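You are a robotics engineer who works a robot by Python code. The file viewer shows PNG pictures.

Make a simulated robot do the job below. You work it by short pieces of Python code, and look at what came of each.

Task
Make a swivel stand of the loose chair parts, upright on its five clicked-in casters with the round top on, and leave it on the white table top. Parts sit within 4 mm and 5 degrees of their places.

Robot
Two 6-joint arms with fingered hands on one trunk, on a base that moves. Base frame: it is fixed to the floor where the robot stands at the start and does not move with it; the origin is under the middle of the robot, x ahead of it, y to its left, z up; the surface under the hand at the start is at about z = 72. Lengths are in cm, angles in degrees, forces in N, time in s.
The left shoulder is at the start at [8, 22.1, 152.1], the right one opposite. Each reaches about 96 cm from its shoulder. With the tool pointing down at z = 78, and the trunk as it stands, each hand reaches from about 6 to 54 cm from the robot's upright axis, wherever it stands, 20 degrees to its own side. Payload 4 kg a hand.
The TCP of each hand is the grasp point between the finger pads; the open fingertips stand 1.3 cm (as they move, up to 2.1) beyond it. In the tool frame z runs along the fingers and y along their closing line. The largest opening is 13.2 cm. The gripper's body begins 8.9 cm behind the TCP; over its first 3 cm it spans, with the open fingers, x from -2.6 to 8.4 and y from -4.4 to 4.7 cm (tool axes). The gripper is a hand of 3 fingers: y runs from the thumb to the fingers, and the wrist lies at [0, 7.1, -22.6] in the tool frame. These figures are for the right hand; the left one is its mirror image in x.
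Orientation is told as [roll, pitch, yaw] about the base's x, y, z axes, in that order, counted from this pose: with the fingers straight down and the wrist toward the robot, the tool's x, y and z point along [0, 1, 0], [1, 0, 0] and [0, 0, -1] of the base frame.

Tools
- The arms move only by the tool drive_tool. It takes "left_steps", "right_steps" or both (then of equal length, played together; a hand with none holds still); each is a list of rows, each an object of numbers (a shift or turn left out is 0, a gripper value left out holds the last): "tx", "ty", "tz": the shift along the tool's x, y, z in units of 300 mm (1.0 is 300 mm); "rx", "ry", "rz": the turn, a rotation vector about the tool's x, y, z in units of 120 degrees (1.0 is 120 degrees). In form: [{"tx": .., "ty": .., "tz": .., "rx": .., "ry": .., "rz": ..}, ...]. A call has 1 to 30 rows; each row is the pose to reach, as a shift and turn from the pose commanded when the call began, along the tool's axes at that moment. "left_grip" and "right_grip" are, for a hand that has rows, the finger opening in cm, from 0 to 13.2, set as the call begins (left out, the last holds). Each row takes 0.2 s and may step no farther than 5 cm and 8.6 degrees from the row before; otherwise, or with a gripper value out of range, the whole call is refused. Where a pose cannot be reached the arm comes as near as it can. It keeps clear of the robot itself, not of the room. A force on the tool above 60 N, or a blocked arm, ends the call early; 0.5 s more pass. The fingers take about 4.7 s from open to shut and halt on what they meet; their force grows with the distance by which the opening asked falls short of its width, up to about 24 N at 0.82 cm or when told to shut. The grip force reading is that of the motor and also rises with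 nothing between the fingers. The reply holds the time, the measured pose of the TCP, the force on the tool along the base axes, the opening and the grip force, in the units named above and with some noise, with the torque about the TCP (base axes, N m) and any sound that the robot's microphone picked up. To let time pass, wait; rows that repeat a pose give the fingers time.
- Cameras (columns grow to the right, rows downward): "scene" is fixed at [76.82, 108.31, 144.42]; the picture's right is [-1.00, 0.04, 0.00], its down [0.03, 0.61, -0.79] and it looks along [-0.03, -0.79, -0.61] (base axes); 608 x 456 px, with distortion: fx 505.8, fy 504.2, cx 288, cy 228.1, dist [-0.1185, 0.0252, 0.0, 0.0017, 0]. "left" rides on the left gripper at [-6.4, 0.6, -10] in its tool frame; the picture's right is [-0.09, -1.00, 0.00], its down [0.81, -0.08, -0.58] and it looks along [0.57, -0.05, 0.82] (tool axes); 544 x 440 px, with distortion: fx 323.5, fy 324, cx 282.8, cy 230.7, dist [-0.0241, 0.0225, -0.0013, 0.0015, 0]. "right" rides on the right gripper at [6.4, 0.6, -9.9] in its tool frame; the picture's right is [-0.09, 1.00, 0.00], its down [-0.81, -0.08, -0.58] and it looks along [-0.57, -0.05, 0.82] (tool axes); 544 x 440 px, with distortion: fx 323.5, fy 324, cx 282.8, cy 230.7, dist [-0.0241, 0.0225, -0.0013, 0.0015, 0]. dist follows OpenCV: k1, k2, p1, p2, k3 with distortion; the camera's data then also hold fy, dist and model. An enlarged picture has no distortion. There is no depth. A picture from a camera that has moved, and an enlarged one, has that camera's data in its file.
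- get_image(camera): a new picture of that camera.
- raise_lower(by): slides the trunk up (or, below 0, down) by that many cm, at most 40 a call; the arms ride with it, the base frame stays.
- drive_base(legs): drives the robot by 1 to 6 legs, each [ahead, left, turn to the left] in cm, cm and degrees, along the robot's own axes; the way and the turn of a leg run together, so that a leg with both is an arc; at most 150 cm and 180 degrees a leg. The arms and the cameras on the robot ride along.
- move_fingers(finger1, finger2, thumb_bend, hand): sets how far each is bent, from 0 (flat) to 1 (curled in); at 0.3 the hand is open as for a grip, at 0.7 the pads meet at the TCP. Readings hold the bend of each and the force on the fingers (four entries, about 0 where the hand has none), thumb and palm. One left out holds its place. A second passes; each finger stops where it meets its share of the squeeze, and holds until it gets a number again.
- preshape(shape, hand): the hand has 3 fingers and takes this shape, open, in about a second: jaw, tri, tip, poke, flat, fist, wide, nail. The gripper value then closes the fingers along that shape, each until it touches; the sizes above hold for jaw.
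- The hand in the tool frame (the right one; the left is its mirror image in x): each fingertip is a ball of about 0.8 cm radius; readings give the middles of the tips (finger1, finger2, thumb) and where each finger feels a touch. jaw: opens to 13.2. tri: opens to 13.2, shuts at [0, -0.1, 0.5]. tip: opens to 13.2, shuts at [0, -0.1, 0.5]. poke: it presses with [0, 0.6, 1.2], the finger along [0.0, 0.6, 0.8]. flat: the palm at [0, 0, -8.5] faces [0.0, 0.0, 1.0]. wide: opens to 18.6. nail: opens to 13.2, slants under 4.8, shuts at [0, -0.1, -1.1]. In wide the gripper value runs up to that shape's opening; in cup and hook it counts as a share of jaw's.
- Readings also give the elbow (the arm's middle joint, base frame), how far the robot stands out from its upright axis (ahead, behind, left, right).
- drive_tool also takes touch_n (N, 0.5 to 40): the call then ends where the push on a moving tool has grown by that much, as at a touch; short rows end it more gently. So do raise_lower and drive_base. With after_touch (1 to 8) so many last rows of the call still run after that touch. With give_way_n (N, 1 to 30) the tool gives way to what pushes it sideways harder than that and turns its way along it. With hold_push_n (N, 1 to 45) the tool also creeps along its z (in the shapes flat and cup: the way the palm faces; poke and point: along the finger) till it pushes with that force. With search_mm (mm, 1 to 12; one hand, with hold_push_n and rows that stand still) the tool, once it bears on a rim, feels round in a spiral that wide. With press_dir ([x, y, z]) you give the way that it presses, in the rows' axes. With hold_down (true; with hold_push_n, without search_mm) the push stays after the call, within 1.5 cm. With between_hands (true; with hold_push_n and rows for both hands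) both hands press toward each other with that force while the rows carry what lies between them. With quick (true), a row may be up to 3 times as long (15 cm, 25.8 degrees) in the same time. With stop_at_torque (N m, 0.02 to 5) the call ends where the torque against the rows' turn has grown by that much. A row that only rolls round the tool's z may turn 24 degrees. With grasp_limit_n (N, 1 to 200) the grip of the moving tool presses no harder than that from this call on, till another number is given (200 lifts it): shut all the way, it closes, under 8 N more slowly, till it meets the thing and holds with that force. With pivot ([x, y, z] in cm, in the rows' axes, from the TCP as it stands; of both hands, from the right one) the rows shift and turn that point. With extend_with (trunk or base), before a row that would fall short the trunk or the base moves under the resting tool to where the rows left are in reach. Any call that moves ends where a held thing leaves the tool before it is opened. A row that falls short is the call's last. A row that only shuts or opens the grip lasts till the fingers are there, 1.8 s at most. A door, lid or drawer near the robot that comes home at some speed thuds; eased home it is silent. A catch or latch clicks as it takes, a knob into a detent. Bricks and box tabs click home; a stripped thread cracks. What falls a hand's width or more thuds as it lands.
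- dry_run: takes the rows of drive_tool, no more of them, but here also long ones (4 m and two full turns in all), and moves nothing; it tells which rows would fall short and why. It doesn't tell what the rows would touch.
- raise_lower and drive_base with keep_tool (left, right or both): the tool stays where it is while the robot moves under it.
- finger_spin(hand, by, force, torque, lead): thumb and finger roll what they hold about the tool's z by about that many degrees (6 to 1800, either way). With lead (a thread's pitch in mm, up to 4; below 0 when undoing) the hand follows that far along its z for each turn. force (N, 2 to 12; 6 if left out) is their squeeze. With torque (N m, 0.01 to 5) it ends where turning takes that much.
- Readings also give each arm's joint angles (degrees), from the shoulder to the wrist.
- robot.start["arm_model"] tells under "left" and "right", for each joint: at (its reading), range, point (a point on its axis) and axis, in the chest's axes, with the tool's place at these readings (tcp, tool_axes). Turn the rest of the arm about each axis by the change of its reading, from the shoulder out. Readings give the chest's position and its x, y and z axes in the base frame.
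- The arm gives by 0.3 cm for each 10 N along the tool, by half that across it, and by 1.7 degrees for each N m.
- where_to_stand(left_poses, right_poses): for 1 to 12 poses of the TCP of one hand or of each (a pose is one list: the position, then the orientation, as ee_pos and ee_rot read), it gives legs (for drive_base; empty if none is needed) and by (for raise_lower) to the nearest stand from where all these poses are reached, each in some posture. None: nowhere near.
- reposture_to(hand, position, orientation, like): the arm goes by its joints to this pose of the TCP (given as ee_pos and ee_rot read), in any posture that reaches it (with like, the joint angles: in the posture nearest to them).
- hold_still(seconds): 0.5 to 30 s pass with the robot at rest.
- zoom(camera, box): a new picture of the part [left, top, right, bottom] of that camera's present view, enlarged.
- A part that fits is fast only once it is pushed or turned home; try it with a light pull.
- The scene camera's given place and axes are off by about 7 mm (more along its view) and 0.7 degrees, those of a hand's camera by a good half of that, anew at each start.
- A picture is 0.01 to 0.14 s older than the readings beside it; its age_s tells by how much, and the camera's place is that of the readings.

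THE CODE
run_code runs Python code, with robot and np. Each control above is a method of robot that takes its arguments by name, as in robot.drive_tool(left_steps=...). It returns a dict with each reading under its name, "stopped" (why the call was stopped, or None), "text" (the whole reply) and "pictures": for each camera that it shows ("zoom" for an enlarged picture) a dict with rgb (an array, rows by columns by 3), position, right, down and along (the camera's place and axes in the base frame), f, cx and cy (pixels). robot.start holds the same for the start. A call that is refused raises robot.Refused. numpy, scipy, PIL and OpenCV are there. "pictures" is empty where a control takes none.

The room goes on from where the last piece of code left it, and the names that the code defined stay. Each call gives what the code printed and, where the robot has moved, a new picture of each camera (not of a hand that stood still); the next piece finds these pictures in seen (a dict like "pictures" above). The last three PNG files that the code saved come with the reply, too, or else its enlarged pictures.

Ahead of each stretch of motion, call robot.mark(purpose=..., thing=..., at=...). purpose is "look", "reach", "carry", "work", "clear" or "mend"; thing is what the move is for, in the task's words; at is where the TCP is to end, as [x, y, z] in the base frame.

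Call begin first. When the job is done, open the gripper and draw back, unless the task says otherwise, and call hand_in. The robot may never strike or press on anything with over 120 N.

Request:
begin()

```text
The code runs in /workdir/runs/start0.
t: 0.0
left_ee_pos: [72.89, 22.05, 98.96]
left_ee_rot: [0.0, -28.5, -0.1]
left_force: [-0.2, -0.4, -0.5]
left_wrist_torque: [-0.02, -0.02, -0.02]
left_gripper_width: 13.19
left_gripper_force: 0.0
left_shape: jaw
left_bend: [0.3, 0.3, 0.3]
left_finger forces: [0.1, 0.0, 0.0, 0.1, 0.0, 0.1]
left_fingertips: [[-1.21, 7.42, 0.54], [1.22, 7.41, 0.43], [-0.02, -7.46, 0.37]]
left_joint angles: [0.0, 36.6, 0.0, 56.8, 0.0, -104.6, -0.1]
left_elbow: [33.45, 21.97, 123.83]
right_ee_pos: [66.28, -16.37, 98.81]
right_ee_rot: [0.0, 0.1, -0.1]
right_force: [0.2, -0.6, -0.3]
right_wrist_torque: [-0.02, 0.02, 0.04]
right_gripper_width: 13.19
right_gripper_force: 0.1
right_shape: jaw
right_bend: [0.3, 0.3, 0.3]
right_finger forces: [0.1, 0.0, 0.0, 0.1, 0.0, 0.0]
right_fingertips: [[1.16, 7.39, 0.45], [-1.17, 7.28, 0.56], [0.0, -7.6, 0.38]]
right_joint angles: [-5.0, 54.9, 0.0, 21.2, 3.6, -115.8, 5.4]
right_elbow: [40.55, -19.0, 133.5]
trunk travel left (down, up): [-77.3, 6.7]
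robot x, y, heading: [-0.04, 0.03, 0.1]
stands out: [80.7, 29.0, 29.3, 29.8]
chest position: [0.6, -0.02, 152.22]
chest axes: [[1.0, 0.0, -0.0039], [0.0, 1.0, -0.0002], [0.0039, 0.0002, 1.0]]
at 0 s; pictures: scene, right, left
```

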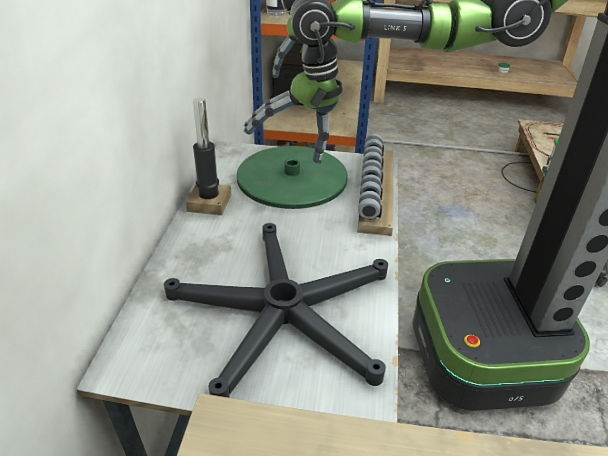

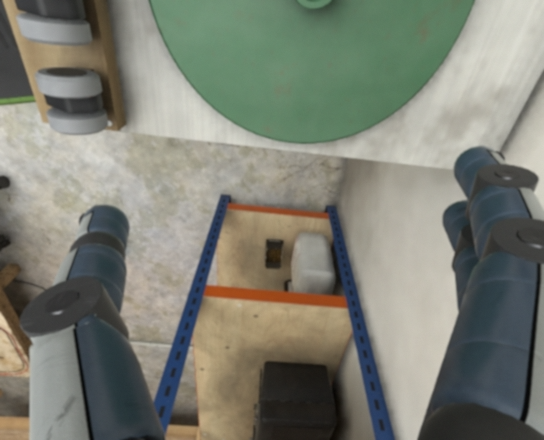

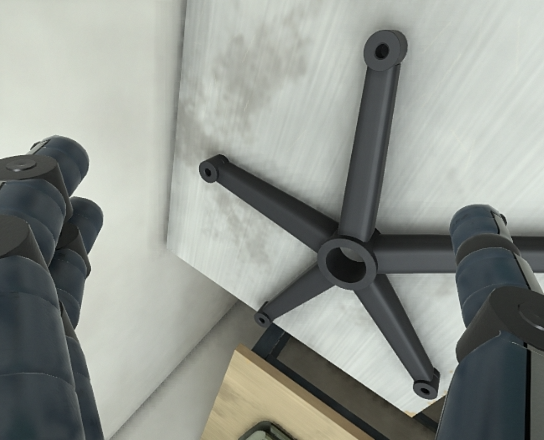

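```python
print(robot.start.keys())
print(robot.start['arm_model'])
for k,v in robot.start['pictures'].items():
    print(k,{a:b for a,b in v.items() if a!='rgb'})
z1=robot.zoom(camera='scene',box=[150,200,410,410])
z2=robot.zoom(camera='scene',box=[320,120,440,240])
z3=robot.zoom(camera='scene',box=[170,85,360,225])
for z in (z1,z2,z3): print({a:(b if a!='rgb' else b.shape) for a,b in z['pictures']['zoom'].items()})
```

```text
dict_keys(['stopped', 'text', 't', 'left_ee_pos', 'left_ee_rot', 'left_force', 'left_wrist_torque', 'left_gripper_width', 'left_gripper_force', 'left_shape', 'left_bend', 'left_finger forces', 'left_fingertips', 'left_joint angles', 'left_elbow', 'right_ee_pos', 'right_ee_rot', 'right_force', 'right_wrist_torque', 'right_gripper_width', 'right_gripper_force', 'right_shape', 'right_bend', 'right_finger forces', 'right_fingertips', 'right_joint angles', 'right_elbow', 'trunk travel left (down, up)', 'robot x, y, heading', 'stands out', 'chest position', 'chest axes', 'pictures', 'arm_model'])
{'left': {'at': [-0.01, 36.6, 0.0, 56.8, -0.02, -104.59, -0.07], 'range': [[-107.0, 107.0], [-66.0, 124.0], [0.0, 0.0], [2.0, 147.0], [-164.0, 164.0], [-115.0, 115.0], [-172.0, 172.0]], 'point': [[7.37, 22.06, 10.41], [7.41, 22.06, 0.05], [14.15, 22.06, -8.96], [32.92, 22.06, -27.7], [44.08, 22.06, -30.79], [67.29, 22.05, -29.32], [65.96, 22.06, -36.2]], 'axis': [[-0.0039, -0.0002, 1.0], [-0.0001, -1.0, -0.0002], [0.0, 0.0, 0.0], [-0.0001, -1.0, -0.0002], [-0.998, 0.0002, -0.0631], [-0.0001, -1.0, -0.0006], [0.1903, -0.0006, 0.9817]], 'slides': [False, False, False, False, False, False, False], 'tcp': [72.06, 22.06, -52.48], 'tool_axes': [[0.0013, 1.0, 0.0004], [0.8744, -0.0013, 0.4852], [0.4852, -0.0003, -0.8744]]}, 'right': {'at': [-5.03, 54.88, 0.0, 21.17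, 3.57, -115.77, 5.42], 'range': [[-107.0, 107.0], [-66.0, 124.0], [0.0, 0.0], [2.0, 147.0], [-164.0, 164.0], [-115.0, 115.0], [-172.0, 172.0]], 'point': [[7.37, -22.11, 10.4], [7.41, -22.11, 0.04], [16.6, -21.3, -6.4], [40.21, -19.23, -18.3], [49.9, -18.37, -24.58], [72.41, -16.4, -30.1], [67.94, -16.4, -35.49]], 'axis': [[0.0039, 0.0002, -1.0], [0.0876, -0.9962, 0.0002], [0.0, 0.0, 0.0], [0.0876, -0.9962, 0.0002], [0.9677, 0.0851, -0.2373], [0.0727, -0.9955, -0.0603], [-0.6381, 0.0, -0.7699]], 'slides': [False, False, False, False, False, False, False], 'tcp': [65.48, -16.4, -52.71], 'tool_axes': [[0.0, 1.0, 0.0001], [1.0, 0.0, 0.0061], [0.0061, 0.0001, -1.0]]}}
scene {'position': array([ 76.82, 108.31, 144.42]), 'right': array([-0.9991,  0.0424,  0.    ]), 'down': array([ 0.0258,  0.6062, -0.7949]), 'along': array([-0.0337, -0.7942, -0.6068]), 'f': 505.8, 'cx': 288.0, 'cy': 228.1, 'fy': 504.2, 'dist': array([-0.1185,  0.0252,  0.    ,  0.0017,  0.    ]), 'model': 'radial', 'age_s': 0.085}
right {'position': array([ 66.92,  -9.88, 108.73]), 'right': array([ 0.9956, -0.0935, -0.0012]), 'down': array([-0.0757, -0.8141,  0.5758]), 'along': array([-0.0548, -0.5731, -0.8176]), 'f': 323.5, 'cx': 282.8, 'cy': 230.7, 'fy': 324.0, 'dist': array([-0.0241,  0.0225, -0.0013,  0.0015,  0.    ]), 'model': 'radial', 'age_s': 0.09}
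left {'position': array([ 68.63,  15.56, 107.76]), 'right': array([-0.8747, -0.0919, -0.4761]), 'down': array([-0.3404,  0.8155,  0.468 ]), 'along': array([ 0.3452,  0.5714, -0.7446]), 'f': 323.5, 'cx': 282.8, 'cy': 230.7, 'fy': 324.0, 'dist': array([-0.0241,  0.0225, -0.0013,  0.0015,  0.    ]), 'model': 'radial', 'age_s': 0.072}
{'position': array([ 76.82, 108.31, 144.42]), 'right': array([-0.9991,  0.0424,  0.    ]), 'down': array([ 0.0258,  0.6062, -0.7949]), 'along': array([-0.0337, -0.7942, -0.6068]), 'f': 1065.8, 'cx': 322.1, 'cy': 59.8, 'age_s': 0.085, 'rgb': (454, 608, 3)}
{'position': array([ 76.82, 108.31, 144.42]), 'right': array([-0.9991,  0.0424,  0.    ]), 'down': array([ 0.0258,  0.6062, -0.7949]), 'along': array([-0.0337, -0.7942, -0.6068]), 'f': 1881.0, 'cx': -42.3, 'cy': 409.5, 'age_s': 0.085, 'rgb': (454, 608, 3)}
{'position': array([ 76.82, 108.31, 144.42]), 'right': array([-0.9991,  0.0424,  0.    ]), 'down': array([ 0.0258,  0.6062, -0.7949]), 'along': array([-0.0337, -0.7942, -0.6068]), 'f': 1593.8, 'cx': 378.6, 'cy': 462.0, 'age_s': 0.085, 'rgb': (454, 608, 3)}
at 0 s; pictures: 002_zoom.png, 003_zoom.png, 004_zoom.png
```

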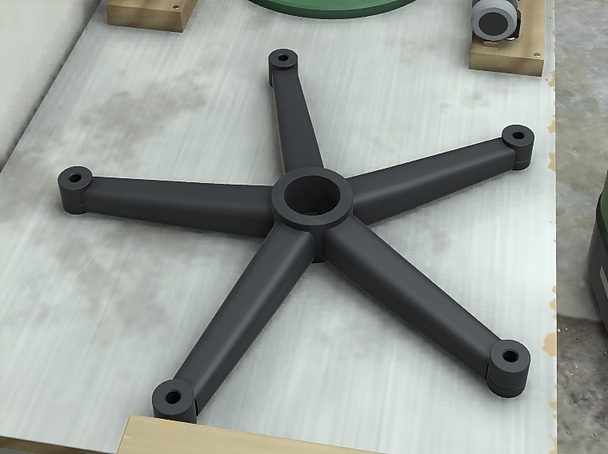

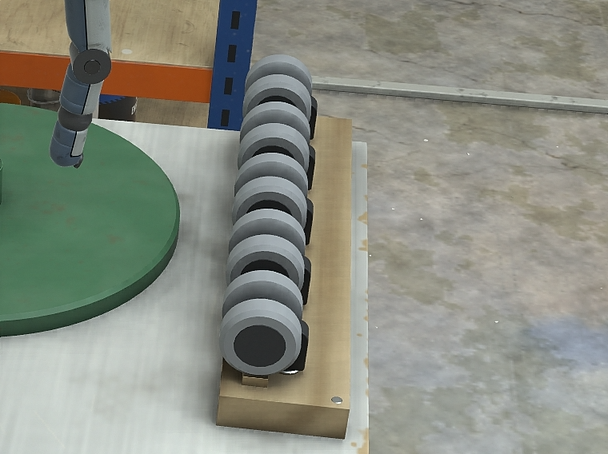

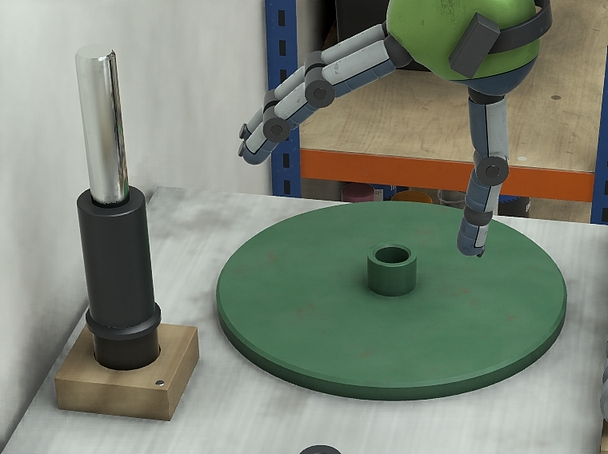

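```python
import cv2, pickle
from PIL import Image
from scipy.spatial.transform import Rotation as Rot
def Z(cam,box):
    return robot.zoom(camera=cam,box=box)['pictures']['zoom']
za=Z('scene',[345,180,405,240])
zb=Z('right',[0,0,160,150])
zc=Z('left',[290,210,410,310])
for z in (za,zb,zc): print({a:(b if a!='rgb' else b.shape) for a,b in z.items()})
```

```text
{'position': array([ 76.82, 108.31, 144.42]), 'right': array([-0.9991,  0.0424,  0.    ]), 'down': array([ 0.0258,  0.6062, -0.7949]), 'along': array([-0.0337, -0.7942, -0.6068]), 'f': 3790.3, 'cx': -351.1, 'cy': 364.1, 'age_s': 0.085, 'rgb': (454, 608, 3)}
{'position': array([ 66.92,  -9.88, 108.73]), 'right': array([ 0.9956, -0.0935, -0.0012]), 'down': array([-0.0757, -0.8141,  0.5758]), 'along': array([-0.0548, -0.5731, -0.8176]), 'f': 949.0, 'cx': 840.1, 'cy': 678.5, 'age_s': 0.09, 'rgb': (442, 544, 3)}
{'position': array([ 68.63,  15.56, 107.76]), 'right': array([-0.8747, -0.0919, -0.4761]), 'down': array([-0.3404,  0.8155,  0.468 ]), 'along': array([ 0.3452,  0.5714, -0.7446]), 'f': 1425.2, 'cx': -25.0, 'cy': 90.8, 'age_s': 0.072, 'rgb': (442, 544, 3)}
at 0 s; pictures: 005_zoom.png, 006_zoom.png, 007_zoom.png
```

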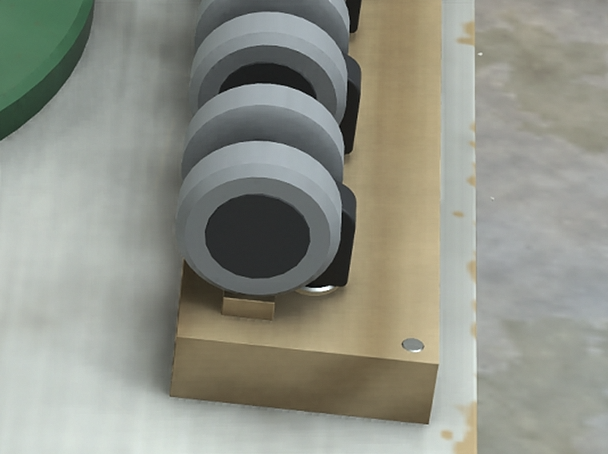

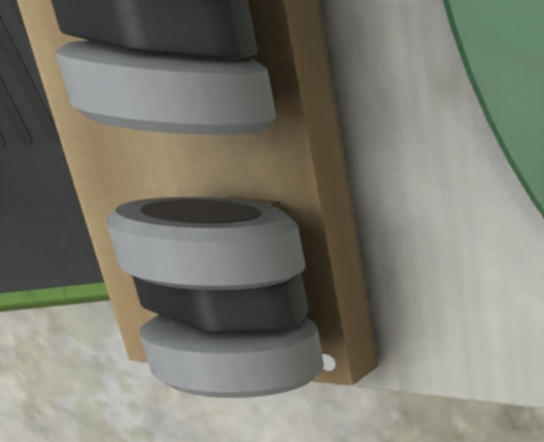

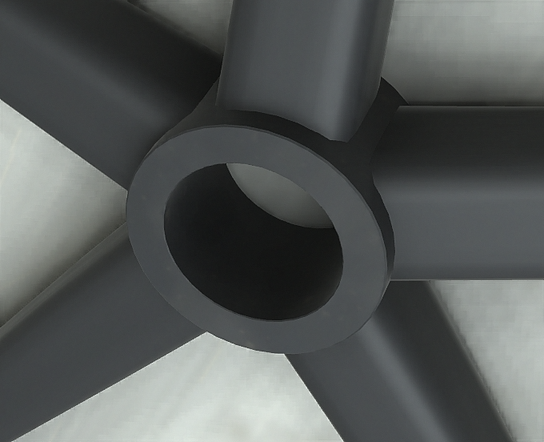

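```python
def ray(p,u,v):
    if 'dist' in p and p.get('dist') is not None:
        K=np.array([[p['f'],0,p['cx']],[0,p.get('fy',p['f']),p['cy']],[0,0,1.]])
        n=cv2.undistortPoints(np.array([[[u,v]]],float),K,np.array(p['dist'],float))[0,0]
    else:
        n=np.array([(u-p['cx'])/p['f'],(v-p['cy'])/p.get('fy',p['f'])])
    d=n[0]*np.array(p['right'])+n[1]*np.array(p['down'])+np.array(p['along'])
    return np.array(p['position'],float),d/np.linalg.norm(d)
def onz(p,u,v,z):
    o,d=ray(p,u,v); return o+d*(z-o[2])/d[2]
def proj(p,X):
    X=np.atleast_2d(np.array(X,float))-np.array(p['position'])
    x=X@np.array(p['right']);y=X@np.array(p['down']);z=X@np.array(p['along'])
    x=x/z;y=y/z
    if 'dist' in p and p.get('dist') is not None:
        k1,k2,p1,p2,k3=p['dist'];r2=x*x+y*y
        f=1+k1*r2+k2*r2*r2+k3*r2**3
        x,y=x*f+2*p1*x*y+p2*(r2+2*x*x),y*f+p1*(r2+2*y*y)+2*p2*x*y
    return np.stack([p['f']*x+p['cx'],p.get('fy',p['f'])*y+p['cy']],1)
def tri(obs):
    A=np.zeros((3,3));b=np.zeros(3)
    rs=[ray(*o) for o in obs]
    for o,d in rs:
        M=np.eye(3)-np.outer(d,d);A+=M;b+=M@o
    X=np.linalg.solve(A,b)
    return X,[float(np.linalg.norm(np.cross(X-o,d))) for o,d in rs]
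np.set_printoptions(precision=2,suppress=True,linewidth=160)
P0=robot.start['pictures']
S=P0['scene'];L=P0['left'];R=P0['right']
pairs={'A(far -y)':((269,227),(382,50)),'B(+x)':((171,283),(208,171)),'C':((218.5,384.5),(262,319)),'D':((376,366),(425,390)),'hub':((284,292),(345,264))}
for k,(s,l) in pairs.items():
    print(k,*tri([(S,*s),(L,*l)]))
# table corners
print('corner',tri([(S,78,389),(L,167,245)]), tri([(S,191,410),(L,263,318)]))
print('corner far',tri([(S,216,142),(R,490,170)]))
zs={}
for k,(u,v) in {'A':(269,229),'B':(171,286),'C':(218,386),'D':(375,370),'E':(381,267),'hub':(284,297)}.items():
    zs[k]=Z('scene',[u-40,v-30,u+40,v+30])
im=np.vstack([np.hstack([zs[k]['rgb'] for k in 'ABC']),np.hstack([zs[k]['rgb'] for k in ['D','E','hub']])])
Image.fromarray(im).save('a.png')
print(im.shape, zs['A']['f'])
```

```text
A(far -y) [76.68 17.91 75.6 ] [0.5931647084171506, 0.593164708417164]
B(+x) [96.52 35.39 75.47] [0.41660454270244196, 0.41660454270249664]
C [85.77 59.47 75.64] [0.19788487502651997, 0.19788487502653407]
D [59.69 56.84 75.75] [0.32544094581077276, 0.32544094581078464]
hub [74.41 40.25 77.23] [0.28037484172478216, 0.28037484172479676]
corner (array([110.58,  57.23,  71.84]), [0.032614156030632765, 0.03261415603061881]) (array([88.67, 62.96, 73.05]), [1.7766372625259557, 1.776637262525933])
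corner far (array([ 92.02, -29.59,  71.91]), [1.1238217194124585, 1.1238217194124587])
(908, 1824, 3) 3807.4
at 0 s; pictures: a.png
```

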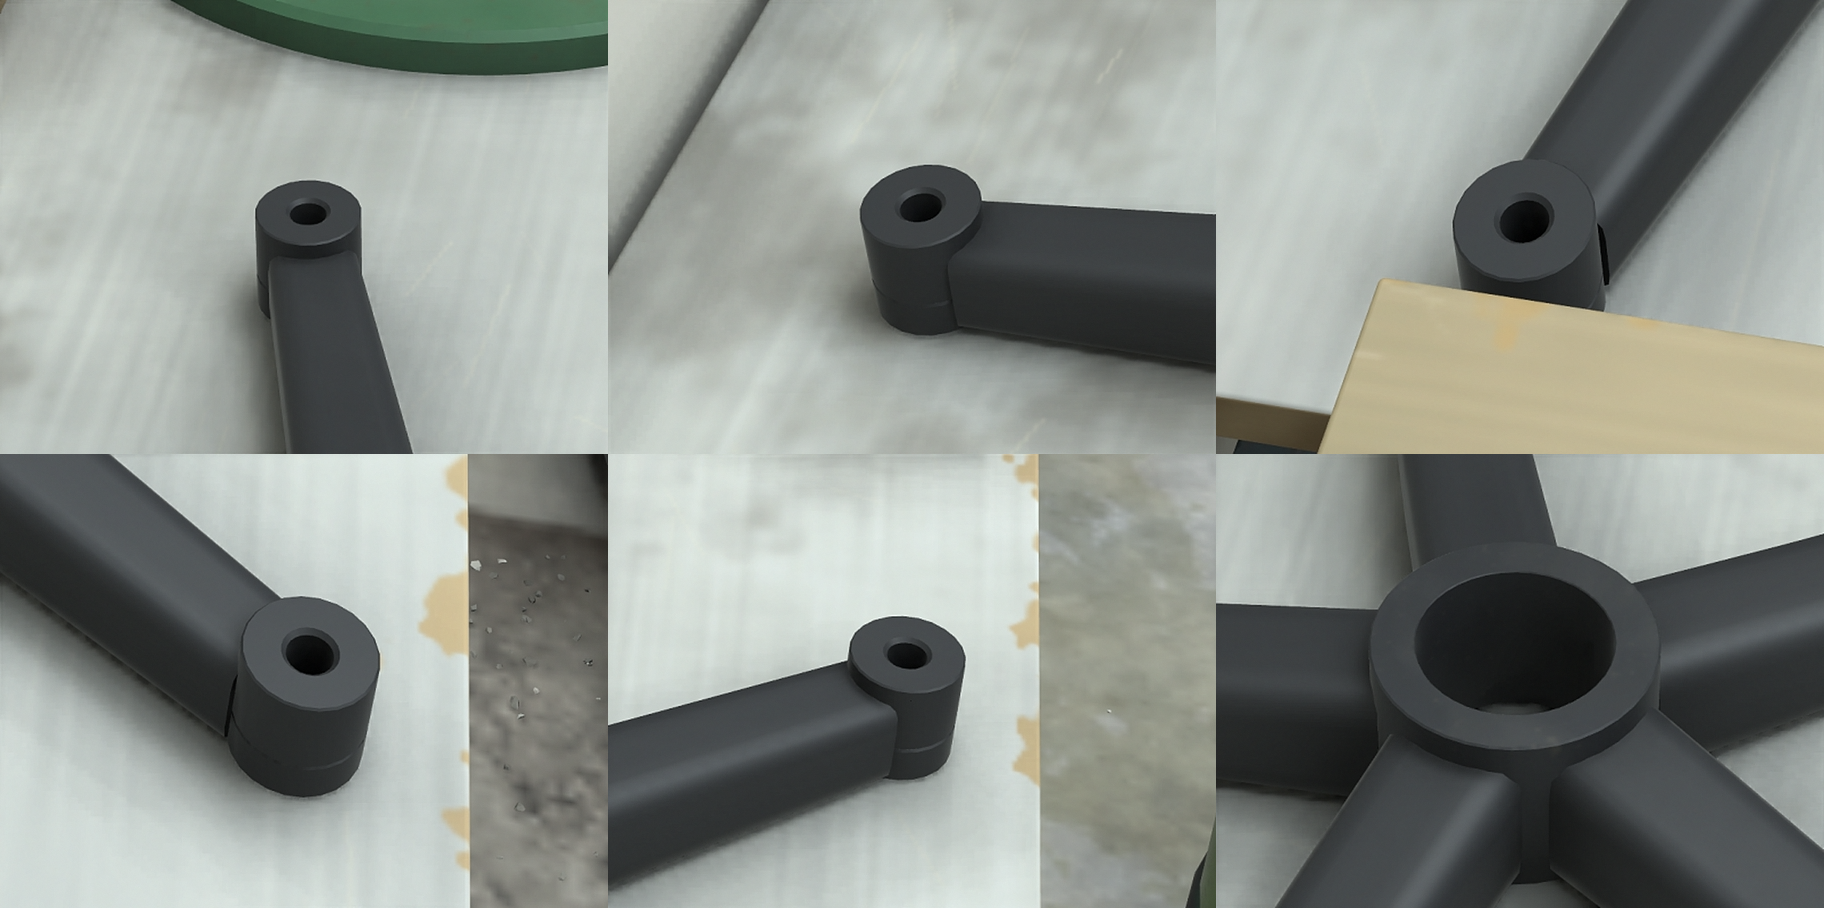

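```python
for n,(u,v) in {'tbl near wall':(78,389),'tbl front':(397,420),'tbl front far':(397,155),'far wall':(216,142),'tbl edge':(191,410),'rack fl':(358,232),'rack fr':(392,235)}.items():
    print(n,onz(S,u,v,72))
z2p=z2['pictures']['zoom'];z3p=z3['pictures']['zoom'];z1p=z1['pictures']['zoom']
print('rack bottom',onz(za,170,396,72),onz(za,429,423,72))
for z in (74,75,76): print('rack top',z,onz(za,176,337,z),onz(za,438,363,z),onz(z2p,351,118,z))
print('block',onz(z3p,58,407,72),onz(z3p,170,420,72),onz(z3p,199,356,72))
for z in (74,75,76): print(z,onz(z3p,55,377,z),onz(z3p,168,391,z),onz(z3p,197,327,z))
for z in (73.5,74): print('disc',z,[onz(z3p,u,v,z) for u,v in [(217,290),(567,295),(392,387),(392,201)]])
hp={'A':(308,213),'B':(921-608,206),'C':(1524-1216,219),'D':(310,653-454),'E':(907-608,654-454),'hub':(1515-1216,643-454)}
H={k:onz(zs[k],*hp[k],75.7 if k!='hub' else 77.3) for k in hp}
print(H)
c=np.mean([H[k] for k in 'ABCDE'],0);print(c,[np.linalg.norm(H[k]-c) for k in 'ABCDE'])
print('wood table', tri([(S,198,394),(L,236,348)]))
zl={}
for k,(u,v) in {'A':(382,50),'B':(210,170),'C':(263,316),'D':(426,386),'hub':(345,264)}.items():
    zl[k]=Z('left',[u-45,v-36,u+45,v+36])
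im=np.vstack([np.hstack([zl[k]['rgb'] for k in 'ABC']),np.hstack([zl[k]['rgb'] for k in ['D','hub','hub']])])
Image.fromarray(im).save('a.png')
zcol=Z('scene',[160,90,260,165]);zcol2=Z('scene',[160,145,260,220]); zsock=Z('scene',[255,138,330,195])
Image.fromarray(np.hstack([zcol['rgb'],zcol2['rgb'],zsock['rgb']])).save('b.png')
```

```text
tbl near wall [110.54  57.32  72.  ]
tbl front [57.58 64.91 72.  ]
tbl front far [ 39.3  -20.61  72.  ]
far wall [ 93.01 -31.    72.  ]
tbl edge [90.64 61.68 72.  ]
rack fl [56.5  15.73 72.  ]
rack fr [48.73 17.2  72.  ]
rack bottom [56.65 15.85 72.  ] [48.87 17.54 72.  ]
rack top 74 [56.57 15.45 74.  ] [48.76 17.11 74.  ] [ 40.91 -19.72  74.  ]
rack top 75 [56.86 16.77 75.  ] [49.16 18.41 75.  ] [ 41.42 -17.91  75.  ]
rack top 76 [57.15 18.09 76.  ] [49.56 19.7  76.  ] [ 41.93 -16.09  76.  ]
block [97.62  5.36 72.  ] [88.73  7.47 72.  ] [86.91 -1.42 72.  ]
74 [97.75  4.11 74.  ] [88.8   6.41 74.  ] [87.   -2.69 74.  ]
75 [97.46  5.59 75.  ] [88.63  7.86 75.  ] [86.85 -1.12 75.  ]
76 [97.16  7.07 76.  ] [88.46  9.31 76.  ] [86.71  0.46 76.  ]
disc 73.5 [array([85.64, -9.29, 73.5 ]), array([55.89, -7.21, 73.5 ]), array([71.43,  5.88, 73.5 ]), array([ 69.93, -24.58,  73.5 ])]
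disc 74 [array([85.58, -8.46, 74.  ]), array([56.04, -6.39, 74.  ]), array([71.46,  6.6 , 74.  ]), array([ 69.98, -23.64,  74.  ])]
{'A': array([77.15, 17.84, 75.7 ]), 'B': array([96.68, 35.43, 75.7 ]), 'C': array([86. , 59.6, 75.7]), 'D': array([59.99, 56.98, 75.7 ]), 'E': array([54.47, 31.23, 75.7 ]), 'hub': array([74.83, 40.27, 77.3 ])}
[74.86 40.22 75.7 ] [np.float64(22.497018051763902), np.float64(22.339247166847414), np.float64(22.359525727261275), np.float64(22.410372909649965), np.float64(22.27692234099088)]
wood table (array([88.11, 64.18, 79.95]), [0.24414579038837372, 0.24414579038838624])
at 0 s; pictures: a.png, b.png
```

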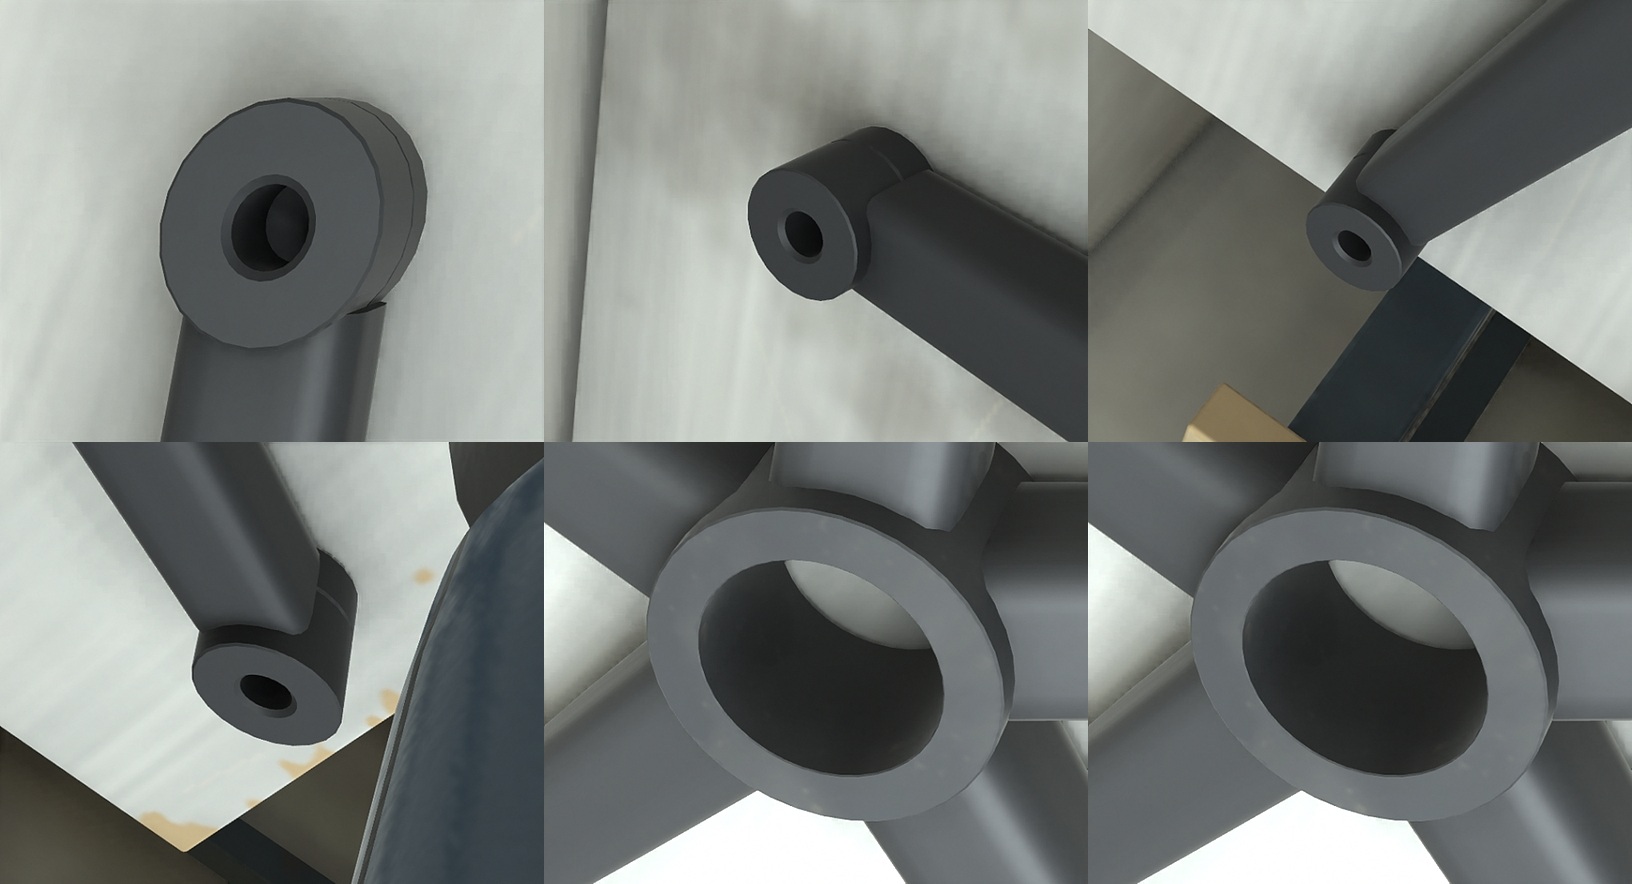

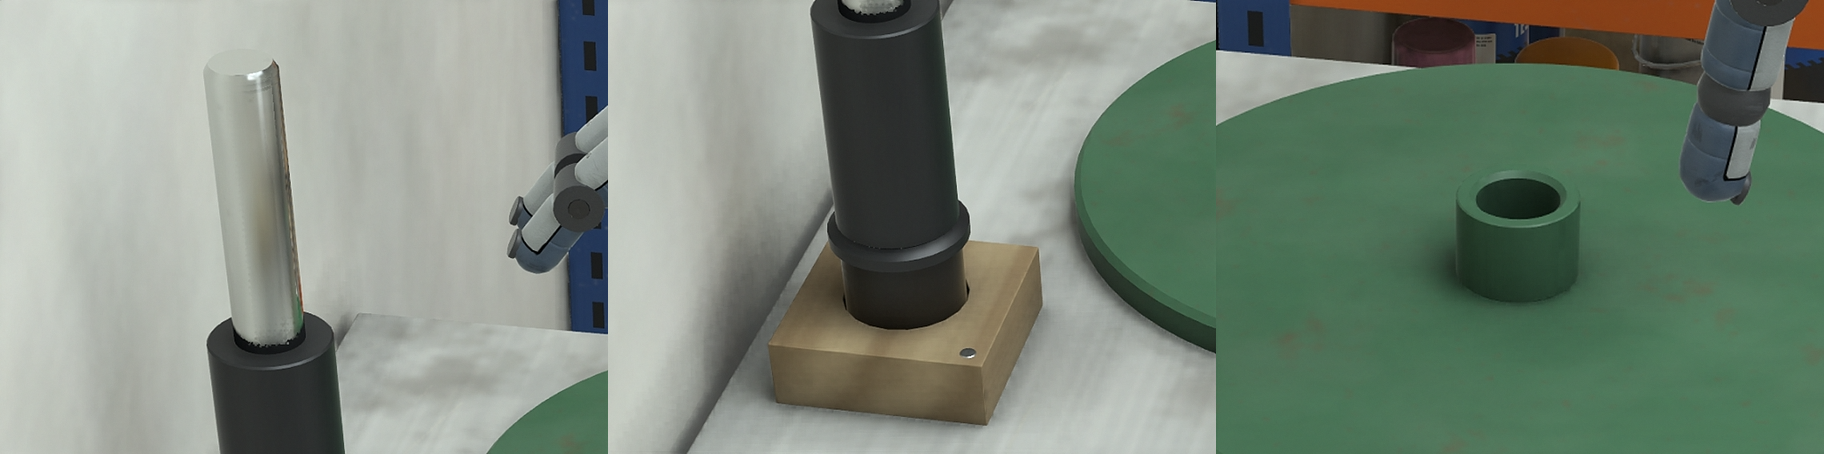

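```python
from scipy.optimize import least_squares
AM=robot.start['arm_model']
R0=np.array([[0,1,0],[1,0,0],[0,0,-1.]]).T
def rpy2R(r): return Rot.from_euler('xyz',r,degrees=True).as_matrix()@R0
def R2rpy(M): return Rot.from_matrix(M@R0.T).as_euler('xyz',degrees=True)
def rod(a,t):
    a=np.asarray(a,float);a=a/np.linalg.norm(a);t=np.radians(t)
    K=np.array([[0,-a[2],a[1]],[a[2],0,-a[0]],[-a[1],a[0],0]])
    return np.eye(3)+np.sin(t)*K+(1-np.cos(t))*K@K
IDX=[0,1,3,4,5,6]
MOD={h:dict(at=np.array(AM[h]['at'])[IDX],rng=np.array(AM[h]['range'])[IDX],pt=np.array(AM[h]['point'])[IDX],ax=np.array(AM[h]['axis'])[IDX],tcp=np.array(AM[h]['tcp']),R=Rot.from_matrix(np.array(AM[h]['tool_axes']).T).as_matrix()) for h in AM}
def fk(h,q,full=False):
    m=MOD[h];Rr=np.eye(3);t=np.zeros(3);pts=[];axs=[]
    for i in range(6):
        pts.append(Rr@m['pt'][i]+t);axs.append(Rr@m['ax'][i])
        Ri=rod(m['ax'][i],q[i]-m['at'][i])
        t=t+Rr@(m['pt'][i]-Ri@m['pt'][i]);Rr=Rr@Ri
    p=Rr@m['tcp']+t;M=Rr@m['R']
    return (p,M,np.array(pts),np.array(axs)) if full else (p,M)
def ik(h,p,M,q0,it=40,lim=True):
    q=np.array(q0,float);m=MOD[h]
    for _ in range(it):
        pp,MM,pts,axs=fk(h,q,True)
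        e=np.r_[p-pp,20*Rot.from_matrix(M@MM.T).as_rotvec()]
        if np.linalg.norm(e)<0.02: break
        J=np.vstack([np.cross(axs,pp-pts).T,20*axs.T])
        dq=np.degrees(J.T@np.linalg.solve(J@J.T+0.5*np.eye(6),e))
        s=np.abs(dq).max()
        if s>25:dq*=25/s
        q=q+dq
        if lim:q=np.clip(q,m['rng'][:,0],m['rng'][:,1])
    return q,np.linalg.norm(e)
def margin(h,q):
    r=MOD[h]['rng'];return np.minimum(q-r[:,0],r[:,1]-q).min()
st=robot.start
for h in ('left','right'):
    q=np.array(st[h+'_joint angles'])[IDX];p,M=fk(h,q)
    C=np.array(st['chest axes']).T
    print(C@p+st['chest position'],st[h+'_ee_pos'],R2rpy(C@M),st[h+'_ee_rot'])
    print(fk(h,np.zeros(6),True))
# robot base outline, wall
for uv in [(416,300),(437,365),(470,385),(585,362),(440,262)]: print('base',onz(S,*uv,25))
for uv in [(198,394),(400,420),(607,446)]: print('wood edge',onz(S,*uv,80))
print(onz(zl['D'],186,851-442,72),onz(L,167,245,72),onz(L,187,0,72),onz(R,490,170,72),onz(R,130,133,72))
```

```text
[72.45 22.03 99.45] [72.89, 22.05, 98.96] [ -0.02 -28.79  -0.09] [0.0, -28.5, -0.1]
(array([ 16.86,  22.08, -93.45]), array([[-0.  ,  0.76,  0.65],
       [ 1.  , -0.  ,  0.  ],
       [ 0.  ,  0.65, -0.76]]), array([[  7.37,  22.06,  10.41],
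       [  7.41,  22.06,   0.05],
       [ 11.34,  22.06, -37.44],
       [  7.6 ,  22.07, -48.39],
       [  7.69,  22.06, -71.65],
       [  7.72,  22.07, -78.66]]), array([[-0., -0.,  1.],
       [ 0., -1., -0.],
       [ 0., -1., -0.],
       [-0., -0.,  1.],
       [ 0., -1., -0.],
       [-0., -0.,  1.]]))
[ 65.9  -16.44  99.3 ] [66.28, -16.37, 98.81] [ 0.04 -0.14 -0.02] [0.0, 0.1, -0.1]
(array([ 16.87, -22.1 , -93.45]), array([[ 0.  ,  0.76,  0.65],
       [ 1.  , -0.  ,  0.  ],
       [ 0.  ,  0.65, -0.76]]), array([[  7.37, -22.11,  10.4 ],
       [  7.41, -22.11,   0.04],
       [ 11.35, -22.11, -37.44],
       [  7.6 , -22.09, -48.4 ],
       [  7.69, -22.1 , -71.66],
       [  7.72, -22.1 , -78.66]]), array([[ 0.,  0., -1.],
       [-0., -1., -0.],
       [-0., -1., -0.],
       [ 0.,  0., -1.],
       [-0., -1., -0.],
       [ 0.,  0., -1.]]))
base [29.63 -6.96 25.  ]
base [29.72 19.62 25.  ]
base [22.15 27.14 25.  ]
base [-15.62  21.91  25.  ]
base [ 16.26 -25.45  25.  ]
wood edge [88.34 64.11 80.  ]
wood edge [59.27 69.73 80.  ]
wood edge [30.88 76.23 80.  ]
[57.73 69.81 72.  ] [110.34  57.02  72.  ] [101.06  16.16  72.  ] [ 90.67 -28.93  72.  ] [ 48.2  -20.33  72.  ]
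at 0 s; pictures: none, as the robot has not moved
```

```python
def up(p,box,s):
    l,t,r,b=box
    return cv2.resize(p['rgb'][t:b,l:r],None,fx=s,fy=s,interpolation=cv2.INTER_CUBIC)
zr1=Z('scene',[335,128,411,185])
Image.fromarray(np.hstack([up(za,[150,0,450,440],2.5),up(zr1,[170,14,470,454],2.5)])).save('a.png')
zb1=Z('right',[25,55,135,145]);zb2=Z('right',[5,0,115,90])
Image.fromarray(np.hstack([zb1['rgb'],zb2['rgb']])).resize((2176,884),Image.BICUBIC).save('b.png')
```

```text
at 0 s; pictures: a.png
```

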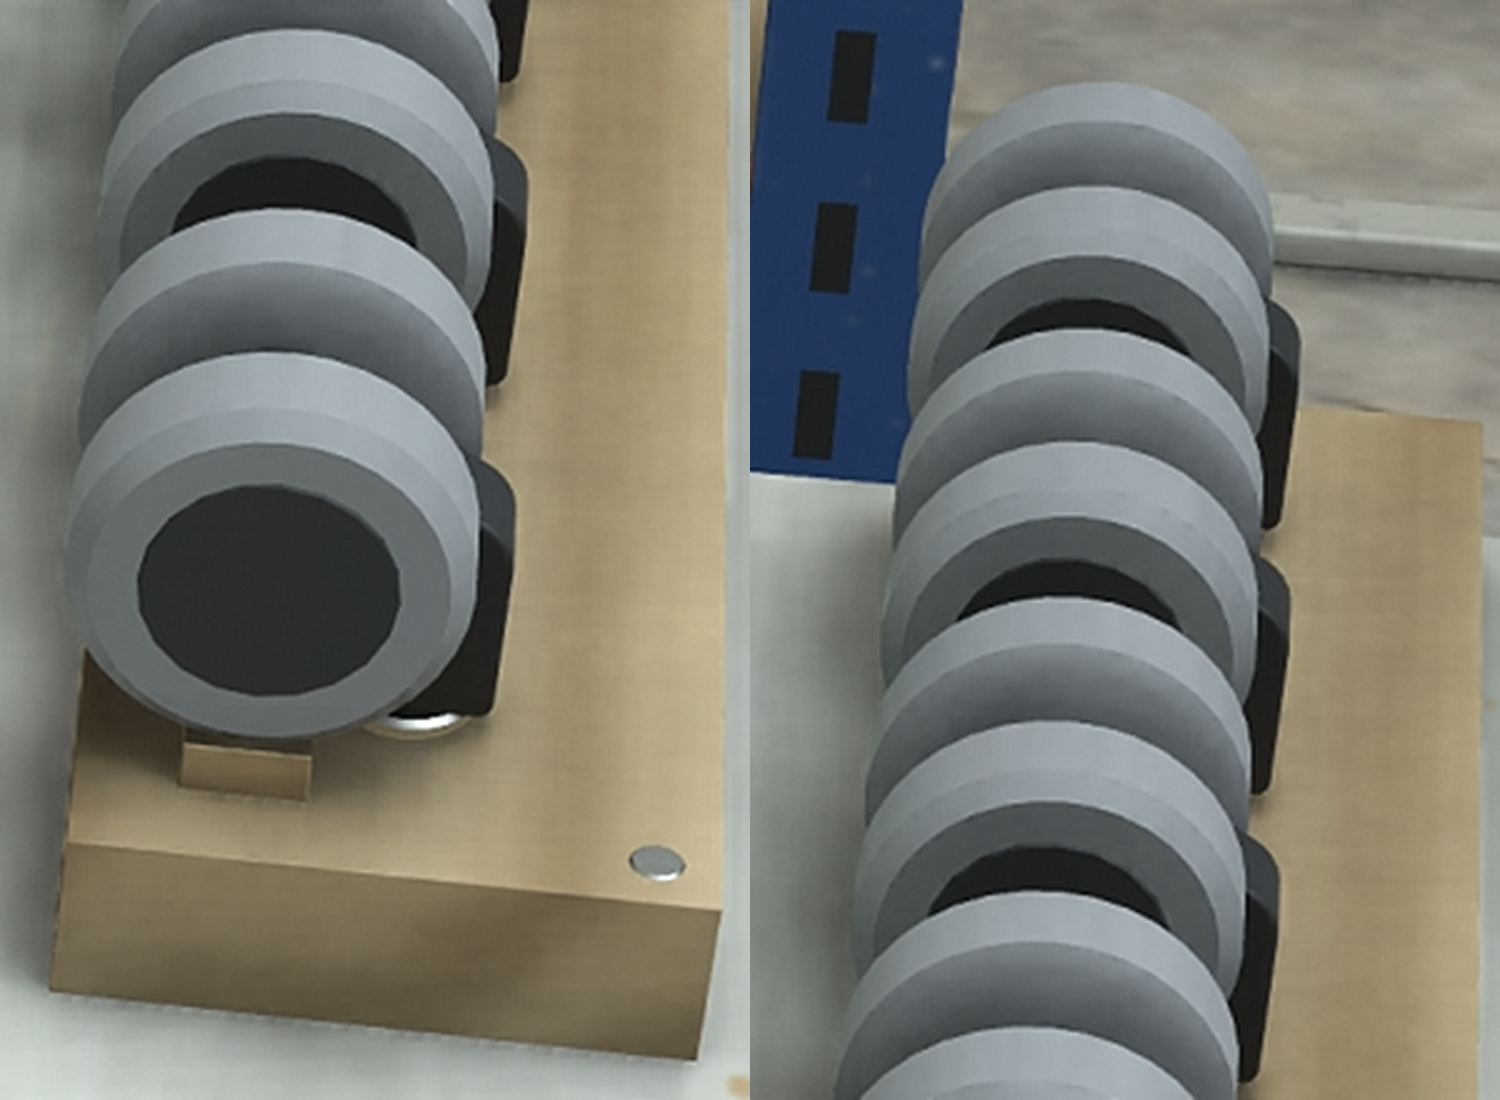

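```python
CAL={'scene':np.zeros(6),'left':np.zeros(6),'right':np.zeros(6)}
def cor(p,e):
    A=np.array([p['right'],p['down'],p['along']]).T
    A=Rot.from_matrix(A).as_matrix()
    B=A@Rot.from_rotvec(np.radians(e[3:])).as_matrix()
    q=dict(p);q['position']=np.array(p['position'])+A@e[:3];q['right'],q['down'],q['along']=B.T
    return q
def circ(c,n,r,N=72,a0=0,a1=360):
    n=np.array(n,float);n/=np.linalg.norm(n)
    a=np.cross(n,[0,0,1.]) if abs(n[2])<.9 else np.cross([0,1.,0],n)
    a/=np.linalg.norm(a);b=np.cross(n,a);t=np.radians(np.linspace(a0,a1,N))
    return np.array(c)+r*(np.outer(np.cos(t),a)+np.outer(np.sin(t),b))
def draw(p,curves,s=2,col=(255,0,0)):
    im=cv2.resize(p['rgb'],None,fx=s,fy=s,interpolation=cv2.INTER_CUBIC).copy()
    for cv in curves:
        cv=np.atleast_2d(cv)
        if ((cv-p['position'])@p['along']).min()<0.5: continue
        uv=(proj(p,cv)+.5)*s-.5
        if np.abs(uv).max()>2e4: continue
        if len(uv)==1: cv2.drawMarker(im,tuple(int(round(x)) for x in uv[0]),col,cv2.MARKER_CROSS,14,1)
        else: cv2.polylines(im,[np.round(uv*16).astype(np.int32)],False,col,1,cv2.LINE_AA,4)
    return im
def dcurve(p,cv,uv):
    q=proj(p,cv);a=q[:-1];d=q[1:]-a;uv=np.array(uv,float)
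    t=np.clip(((uv-a)*d).sum(1)/((d*d).sum(1)+1e-12),0,1);e=uv-(a+t[:,None]*d)
    i=np.argmin((e*e).sum(1));return np.sign(d[i,0]*e[i,1]-d[i,1]*e[i,0])*np.linalg.norm(e[i])
ez=np.array([0,0,1.])
def uvax(a):a=np.radians(a);return np.array([np.cos(a),np.sin(a),0]),np.array([-np.sin(a),np.cos(a),0])
fa=lambda x,y:(150+x/2.5-.3,y/2.5-.3); fr=lambda x,y:(170+(x-750)/2.5-.3,14+y/2.5-.3)
hl={'A':(268.5,227.5),'B':(801-544,233),'C':(1353-1088,246),'D':(266,694-442),'hub':(821-544,667.5-442)}
names='ang rx ry rh rw rl cu cz pitch r a b w rh2 hx hy ha hr hz hubz tz'.split()
x0=dict(ang=-12.5,rx=49,ry=-1,rh=2.4,rw=4,rl=18.5,cu=1.8,cz=3.2,pitch=7,r=2.5,a=.9,b=1.9,w=2.2,rh2=1.55,hx=74.7,hy=40.2,ha=-12.5,hr=22.4,hz=3.7,hubz=5.3,tz=72)
def res(x):
    m=dict(zip(names,x[18:]));es,el,er=x[:6],x[6:12],x[12:18]
    u,v=uvax(m['ang']);o=np.array([m['rx'],m['ry'],m['tz']]);r=[]
    W=lambda a,b,c:o+a*u+b*v+c*ez
    A=cor(za,es);B=cor(zr1,es);Cc=cor(zb,er)
    cas=lambda i,d:W(m['cu'],(2-i)*m['pitch']+d,m['rh']+m['cz'])
    for p,X,uv in [(A,W(m['rw'],m['rl'],0),fa(51,989)),(A,W(-m['rw'],m['rl'],0),fa(697,1059)),(A,W(m['rw'],m['rl'],m['rh']),fa(65,842)),(A,W(-m['rw'],m['rl'],m['rh']),fa(722,909)),(B,W(-m['rw'],-m['rl'],m['rh']),fr(1483,422)),
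                   (A,cas(0,m['w']),fa(269.5,590)),(Cc,W(m['rw'],-m['rl'],m['rh']),(352,384)),(Cc,W(m['rw'],-m['rl'],0),(377,365)),(Cc,W(-m['rw'],-m['rl'],m['rh']),(129,359))]:
        r+=list(proj(p,X)[0]-uv)
    for p,i,d,rr,pts in [(A,0,m['w'],m['rh2'],[fa(138,590),fa(401,590),fa(270,485),fa(270,696)]),(A,0,m['a'],m['r'],[fa(280,352)]),(A,0,m['b'],m['r'],[fa(275,407),fa(64,555),fa(477,575)]),(A,0,-m['a'],m['r'],[fa(285,262)]),(A,0,-m['b'],m['r'],[fa(290,208)]),
        (A,1,m['a'],m['r'],[fa(300,30)]),(A,1,m['w'],m['rh2'],[fa(298,156)]),(B,4,-m['b'],m['r'],[fr(1100,82)]),(B,4,m['a'],m['r'],[fr(1093,186)]),(B,4,m['b'],m['r'],[fr(910,365),fr(1267,380)]),(B,3,m['a'],m['r'],[fr(1075,442)]),(B,2,m['a'],m['r'],[fr(1055,720)]),
        (Cc,4,m['w'],m['rh2'],[(140,210),(262,212),(200,198),(200,222)]),(Cc,4,m['a'],m['r'],[(210,289)]),(Cc,4,m['b'],m['r'],[(108,222),(299,228)]),(Cc,3,-m['a'],m['r'],[(170,55)]),(Cc,3,-m['b'],m['r'],[(175,116)])]:
        for q in pts: r.append(dcurve(p,circ(cas(i,d),v,rr),q)*(0.3 if (p is Cc and i==3) else 1))
    for j,k in enumerate('BCDEA'):
        X=np.array([m['hx'],m['hy'],m['tz']+m['hz']])+m['hr']*uvax(m['ha']+72*j)[0]
        r+=list(proj(cor(zs[k],es),X)[0]-hp[k])
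        if k in hl:r+=list(proj(cor(zl[k],el),X)[0]-hl[k])
    X=np.array([m['hx'],m['hy'],m['tz']+m['hubz']])
    r+=list(proj(cor(zs['hub'],es),X)[0]-hp['hub']);r+=list(.5*(proj(cor(zl['hub'],el),X)[0]-hl['hub']))
    r=list(np.array(r)/1.5)
    r+=list(es/np.array([.45,.45,.7,.45,.45,.45]))+list(el/.25)+list(er/.25)+[(m['tz']-72)/.3]
    return np.array(r)
sol=least_squares(res,np.r_[np.zeros(18),[x0[k] for k in names]],loss='soft_l1')
m0=dict(zip(names,sol.x[18:]));print({k:round(float(v),2) for k,v in m0.items()});print(sol.x[:18].reshape(3,6));print(sol.fun)
sd=np.sqrt(np.diag(np.linalg.inv(sol.jac.T@sol.jac)));print({k:round(float(v),2) for k,v in zip(names,sd[18:])})
CAL={'scene':sol.x[:6],'left':sol.x[6:12],'right':sol.x[12:18]}
U,V=uvax(m0['ang']);ro=np.array([m0['rx'],m0['ry'],m0['tz']+m0['rh']])
cvs=[]
for i in range(5):
    s_=ro+(2-i)*m0['pitch']*V;c_=s_+m0['cu']*U+m0['cz']*ez
    print(i,s_,c_)
    cvs+=[circ(c_+d*V,V,m0['r']) for d in (m0['a'],-m0['a'],m0['b'],-m0['b'])]+[circ(s_,ez,.8)]
Image.fromarray(np.hstack([draw(cor(za,CAL['scene']),cvs)[:884,200:1000],draw(cor(zb,CAL['right']),cvs)[:,:800]])).save('a.png')
```

```text
{'ang': -12.49, 'rx': 47.83, 'ry': -0.74, 'rh': 2.33, 'rw': 3.96, 'rl': 18.39, 'cu': 1.9, 'cz': 3.24, 'pitch': 7.38, 'r': 2.48, 'a': 0.98, 'b': 2.14, 'w': 2.55, 'rh2': 1.57, 'hx': 74.03, 'hy': 40.37, 'ha': -12.51, 'hr': 22.31, 'hz': 3.6, 'hubz': 5.16, 'tz': 71.84}
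[[-0.03 -0.43  0.12 -0.41  0.51  0.04]
 [ 0.01 -0.06  0.37  0.01  0.21 -0.19]
 [-0.09  0.15 -0.25 -0.18 -0.08 -0.01]]
[ 0.14  0.07 -0.03 -0.2   0.9  -0.42 -0.03 -0.02 -0.18  0.64 -0.34  0.75  0.38  0.83  0.5   0.5  -0.18 -0.45 -0.18  0.36  0.28 -0.52 -0.28 -0.54  0.31  0.17
  0.06  0.65 -0.61 -0.39  0.23 -0.32 -0.   -0.05 -0.29  0.11  0.26 -0.11  0.82 -0.02  1.37 -0.43  0.66 -0.84 -1.03 -0.11  0.07  0.49  0.81 -0.2  -0.07  0.38
  0.07 -0.   -0.27 -0.4  -0.17  0.29 -0.08  0.31 -0.1   0.04 -0.5  -0.12  0.37 -1.02  0.3  -0.06 -0.95  0.17 -0.92  1.13  0.1   0.05 -0.25  1.48  0.05  0.86
 -0.75 -0.37  0.62 -0.98 -0.71 -0.31 -0.05 -0.54]
{'ang': 0.19, 'rx': 0.25, 'ry': 0.36, 'rh': 0.06, 'rw': 0.03, 'rl': 0.12, 'cu': 0.03, 'cz': 0.05, 'pitch': 0.05, 'r': 0.02, 'a': 0.04, 'b': 0.05, 'w': 0.05, 'rh2': 0.02, 'hx': 0.21, 'hy': 0.28, 'ha': 0.19, 'hr': 0.17, 'hz': 0.33, 'hubz': 0.32, 'tz': 0.29}
0 [51.02 13.67 74.17] [52.88 13.26 77.4 ]
1 [49.43  6.47 74.17] [51.28  6.05 77.4 ]
2 [47.83 -0.74 74.17] [49.69 -1.15 77.4 ]
3 [46.23 -7.94 74.17] [48.09 -8.35 77.4 ]
4 [ 44.64 -15.14  74.17] [ 46.5  -15.55  77.4 ]
at 0 s; pictures: a.png
```

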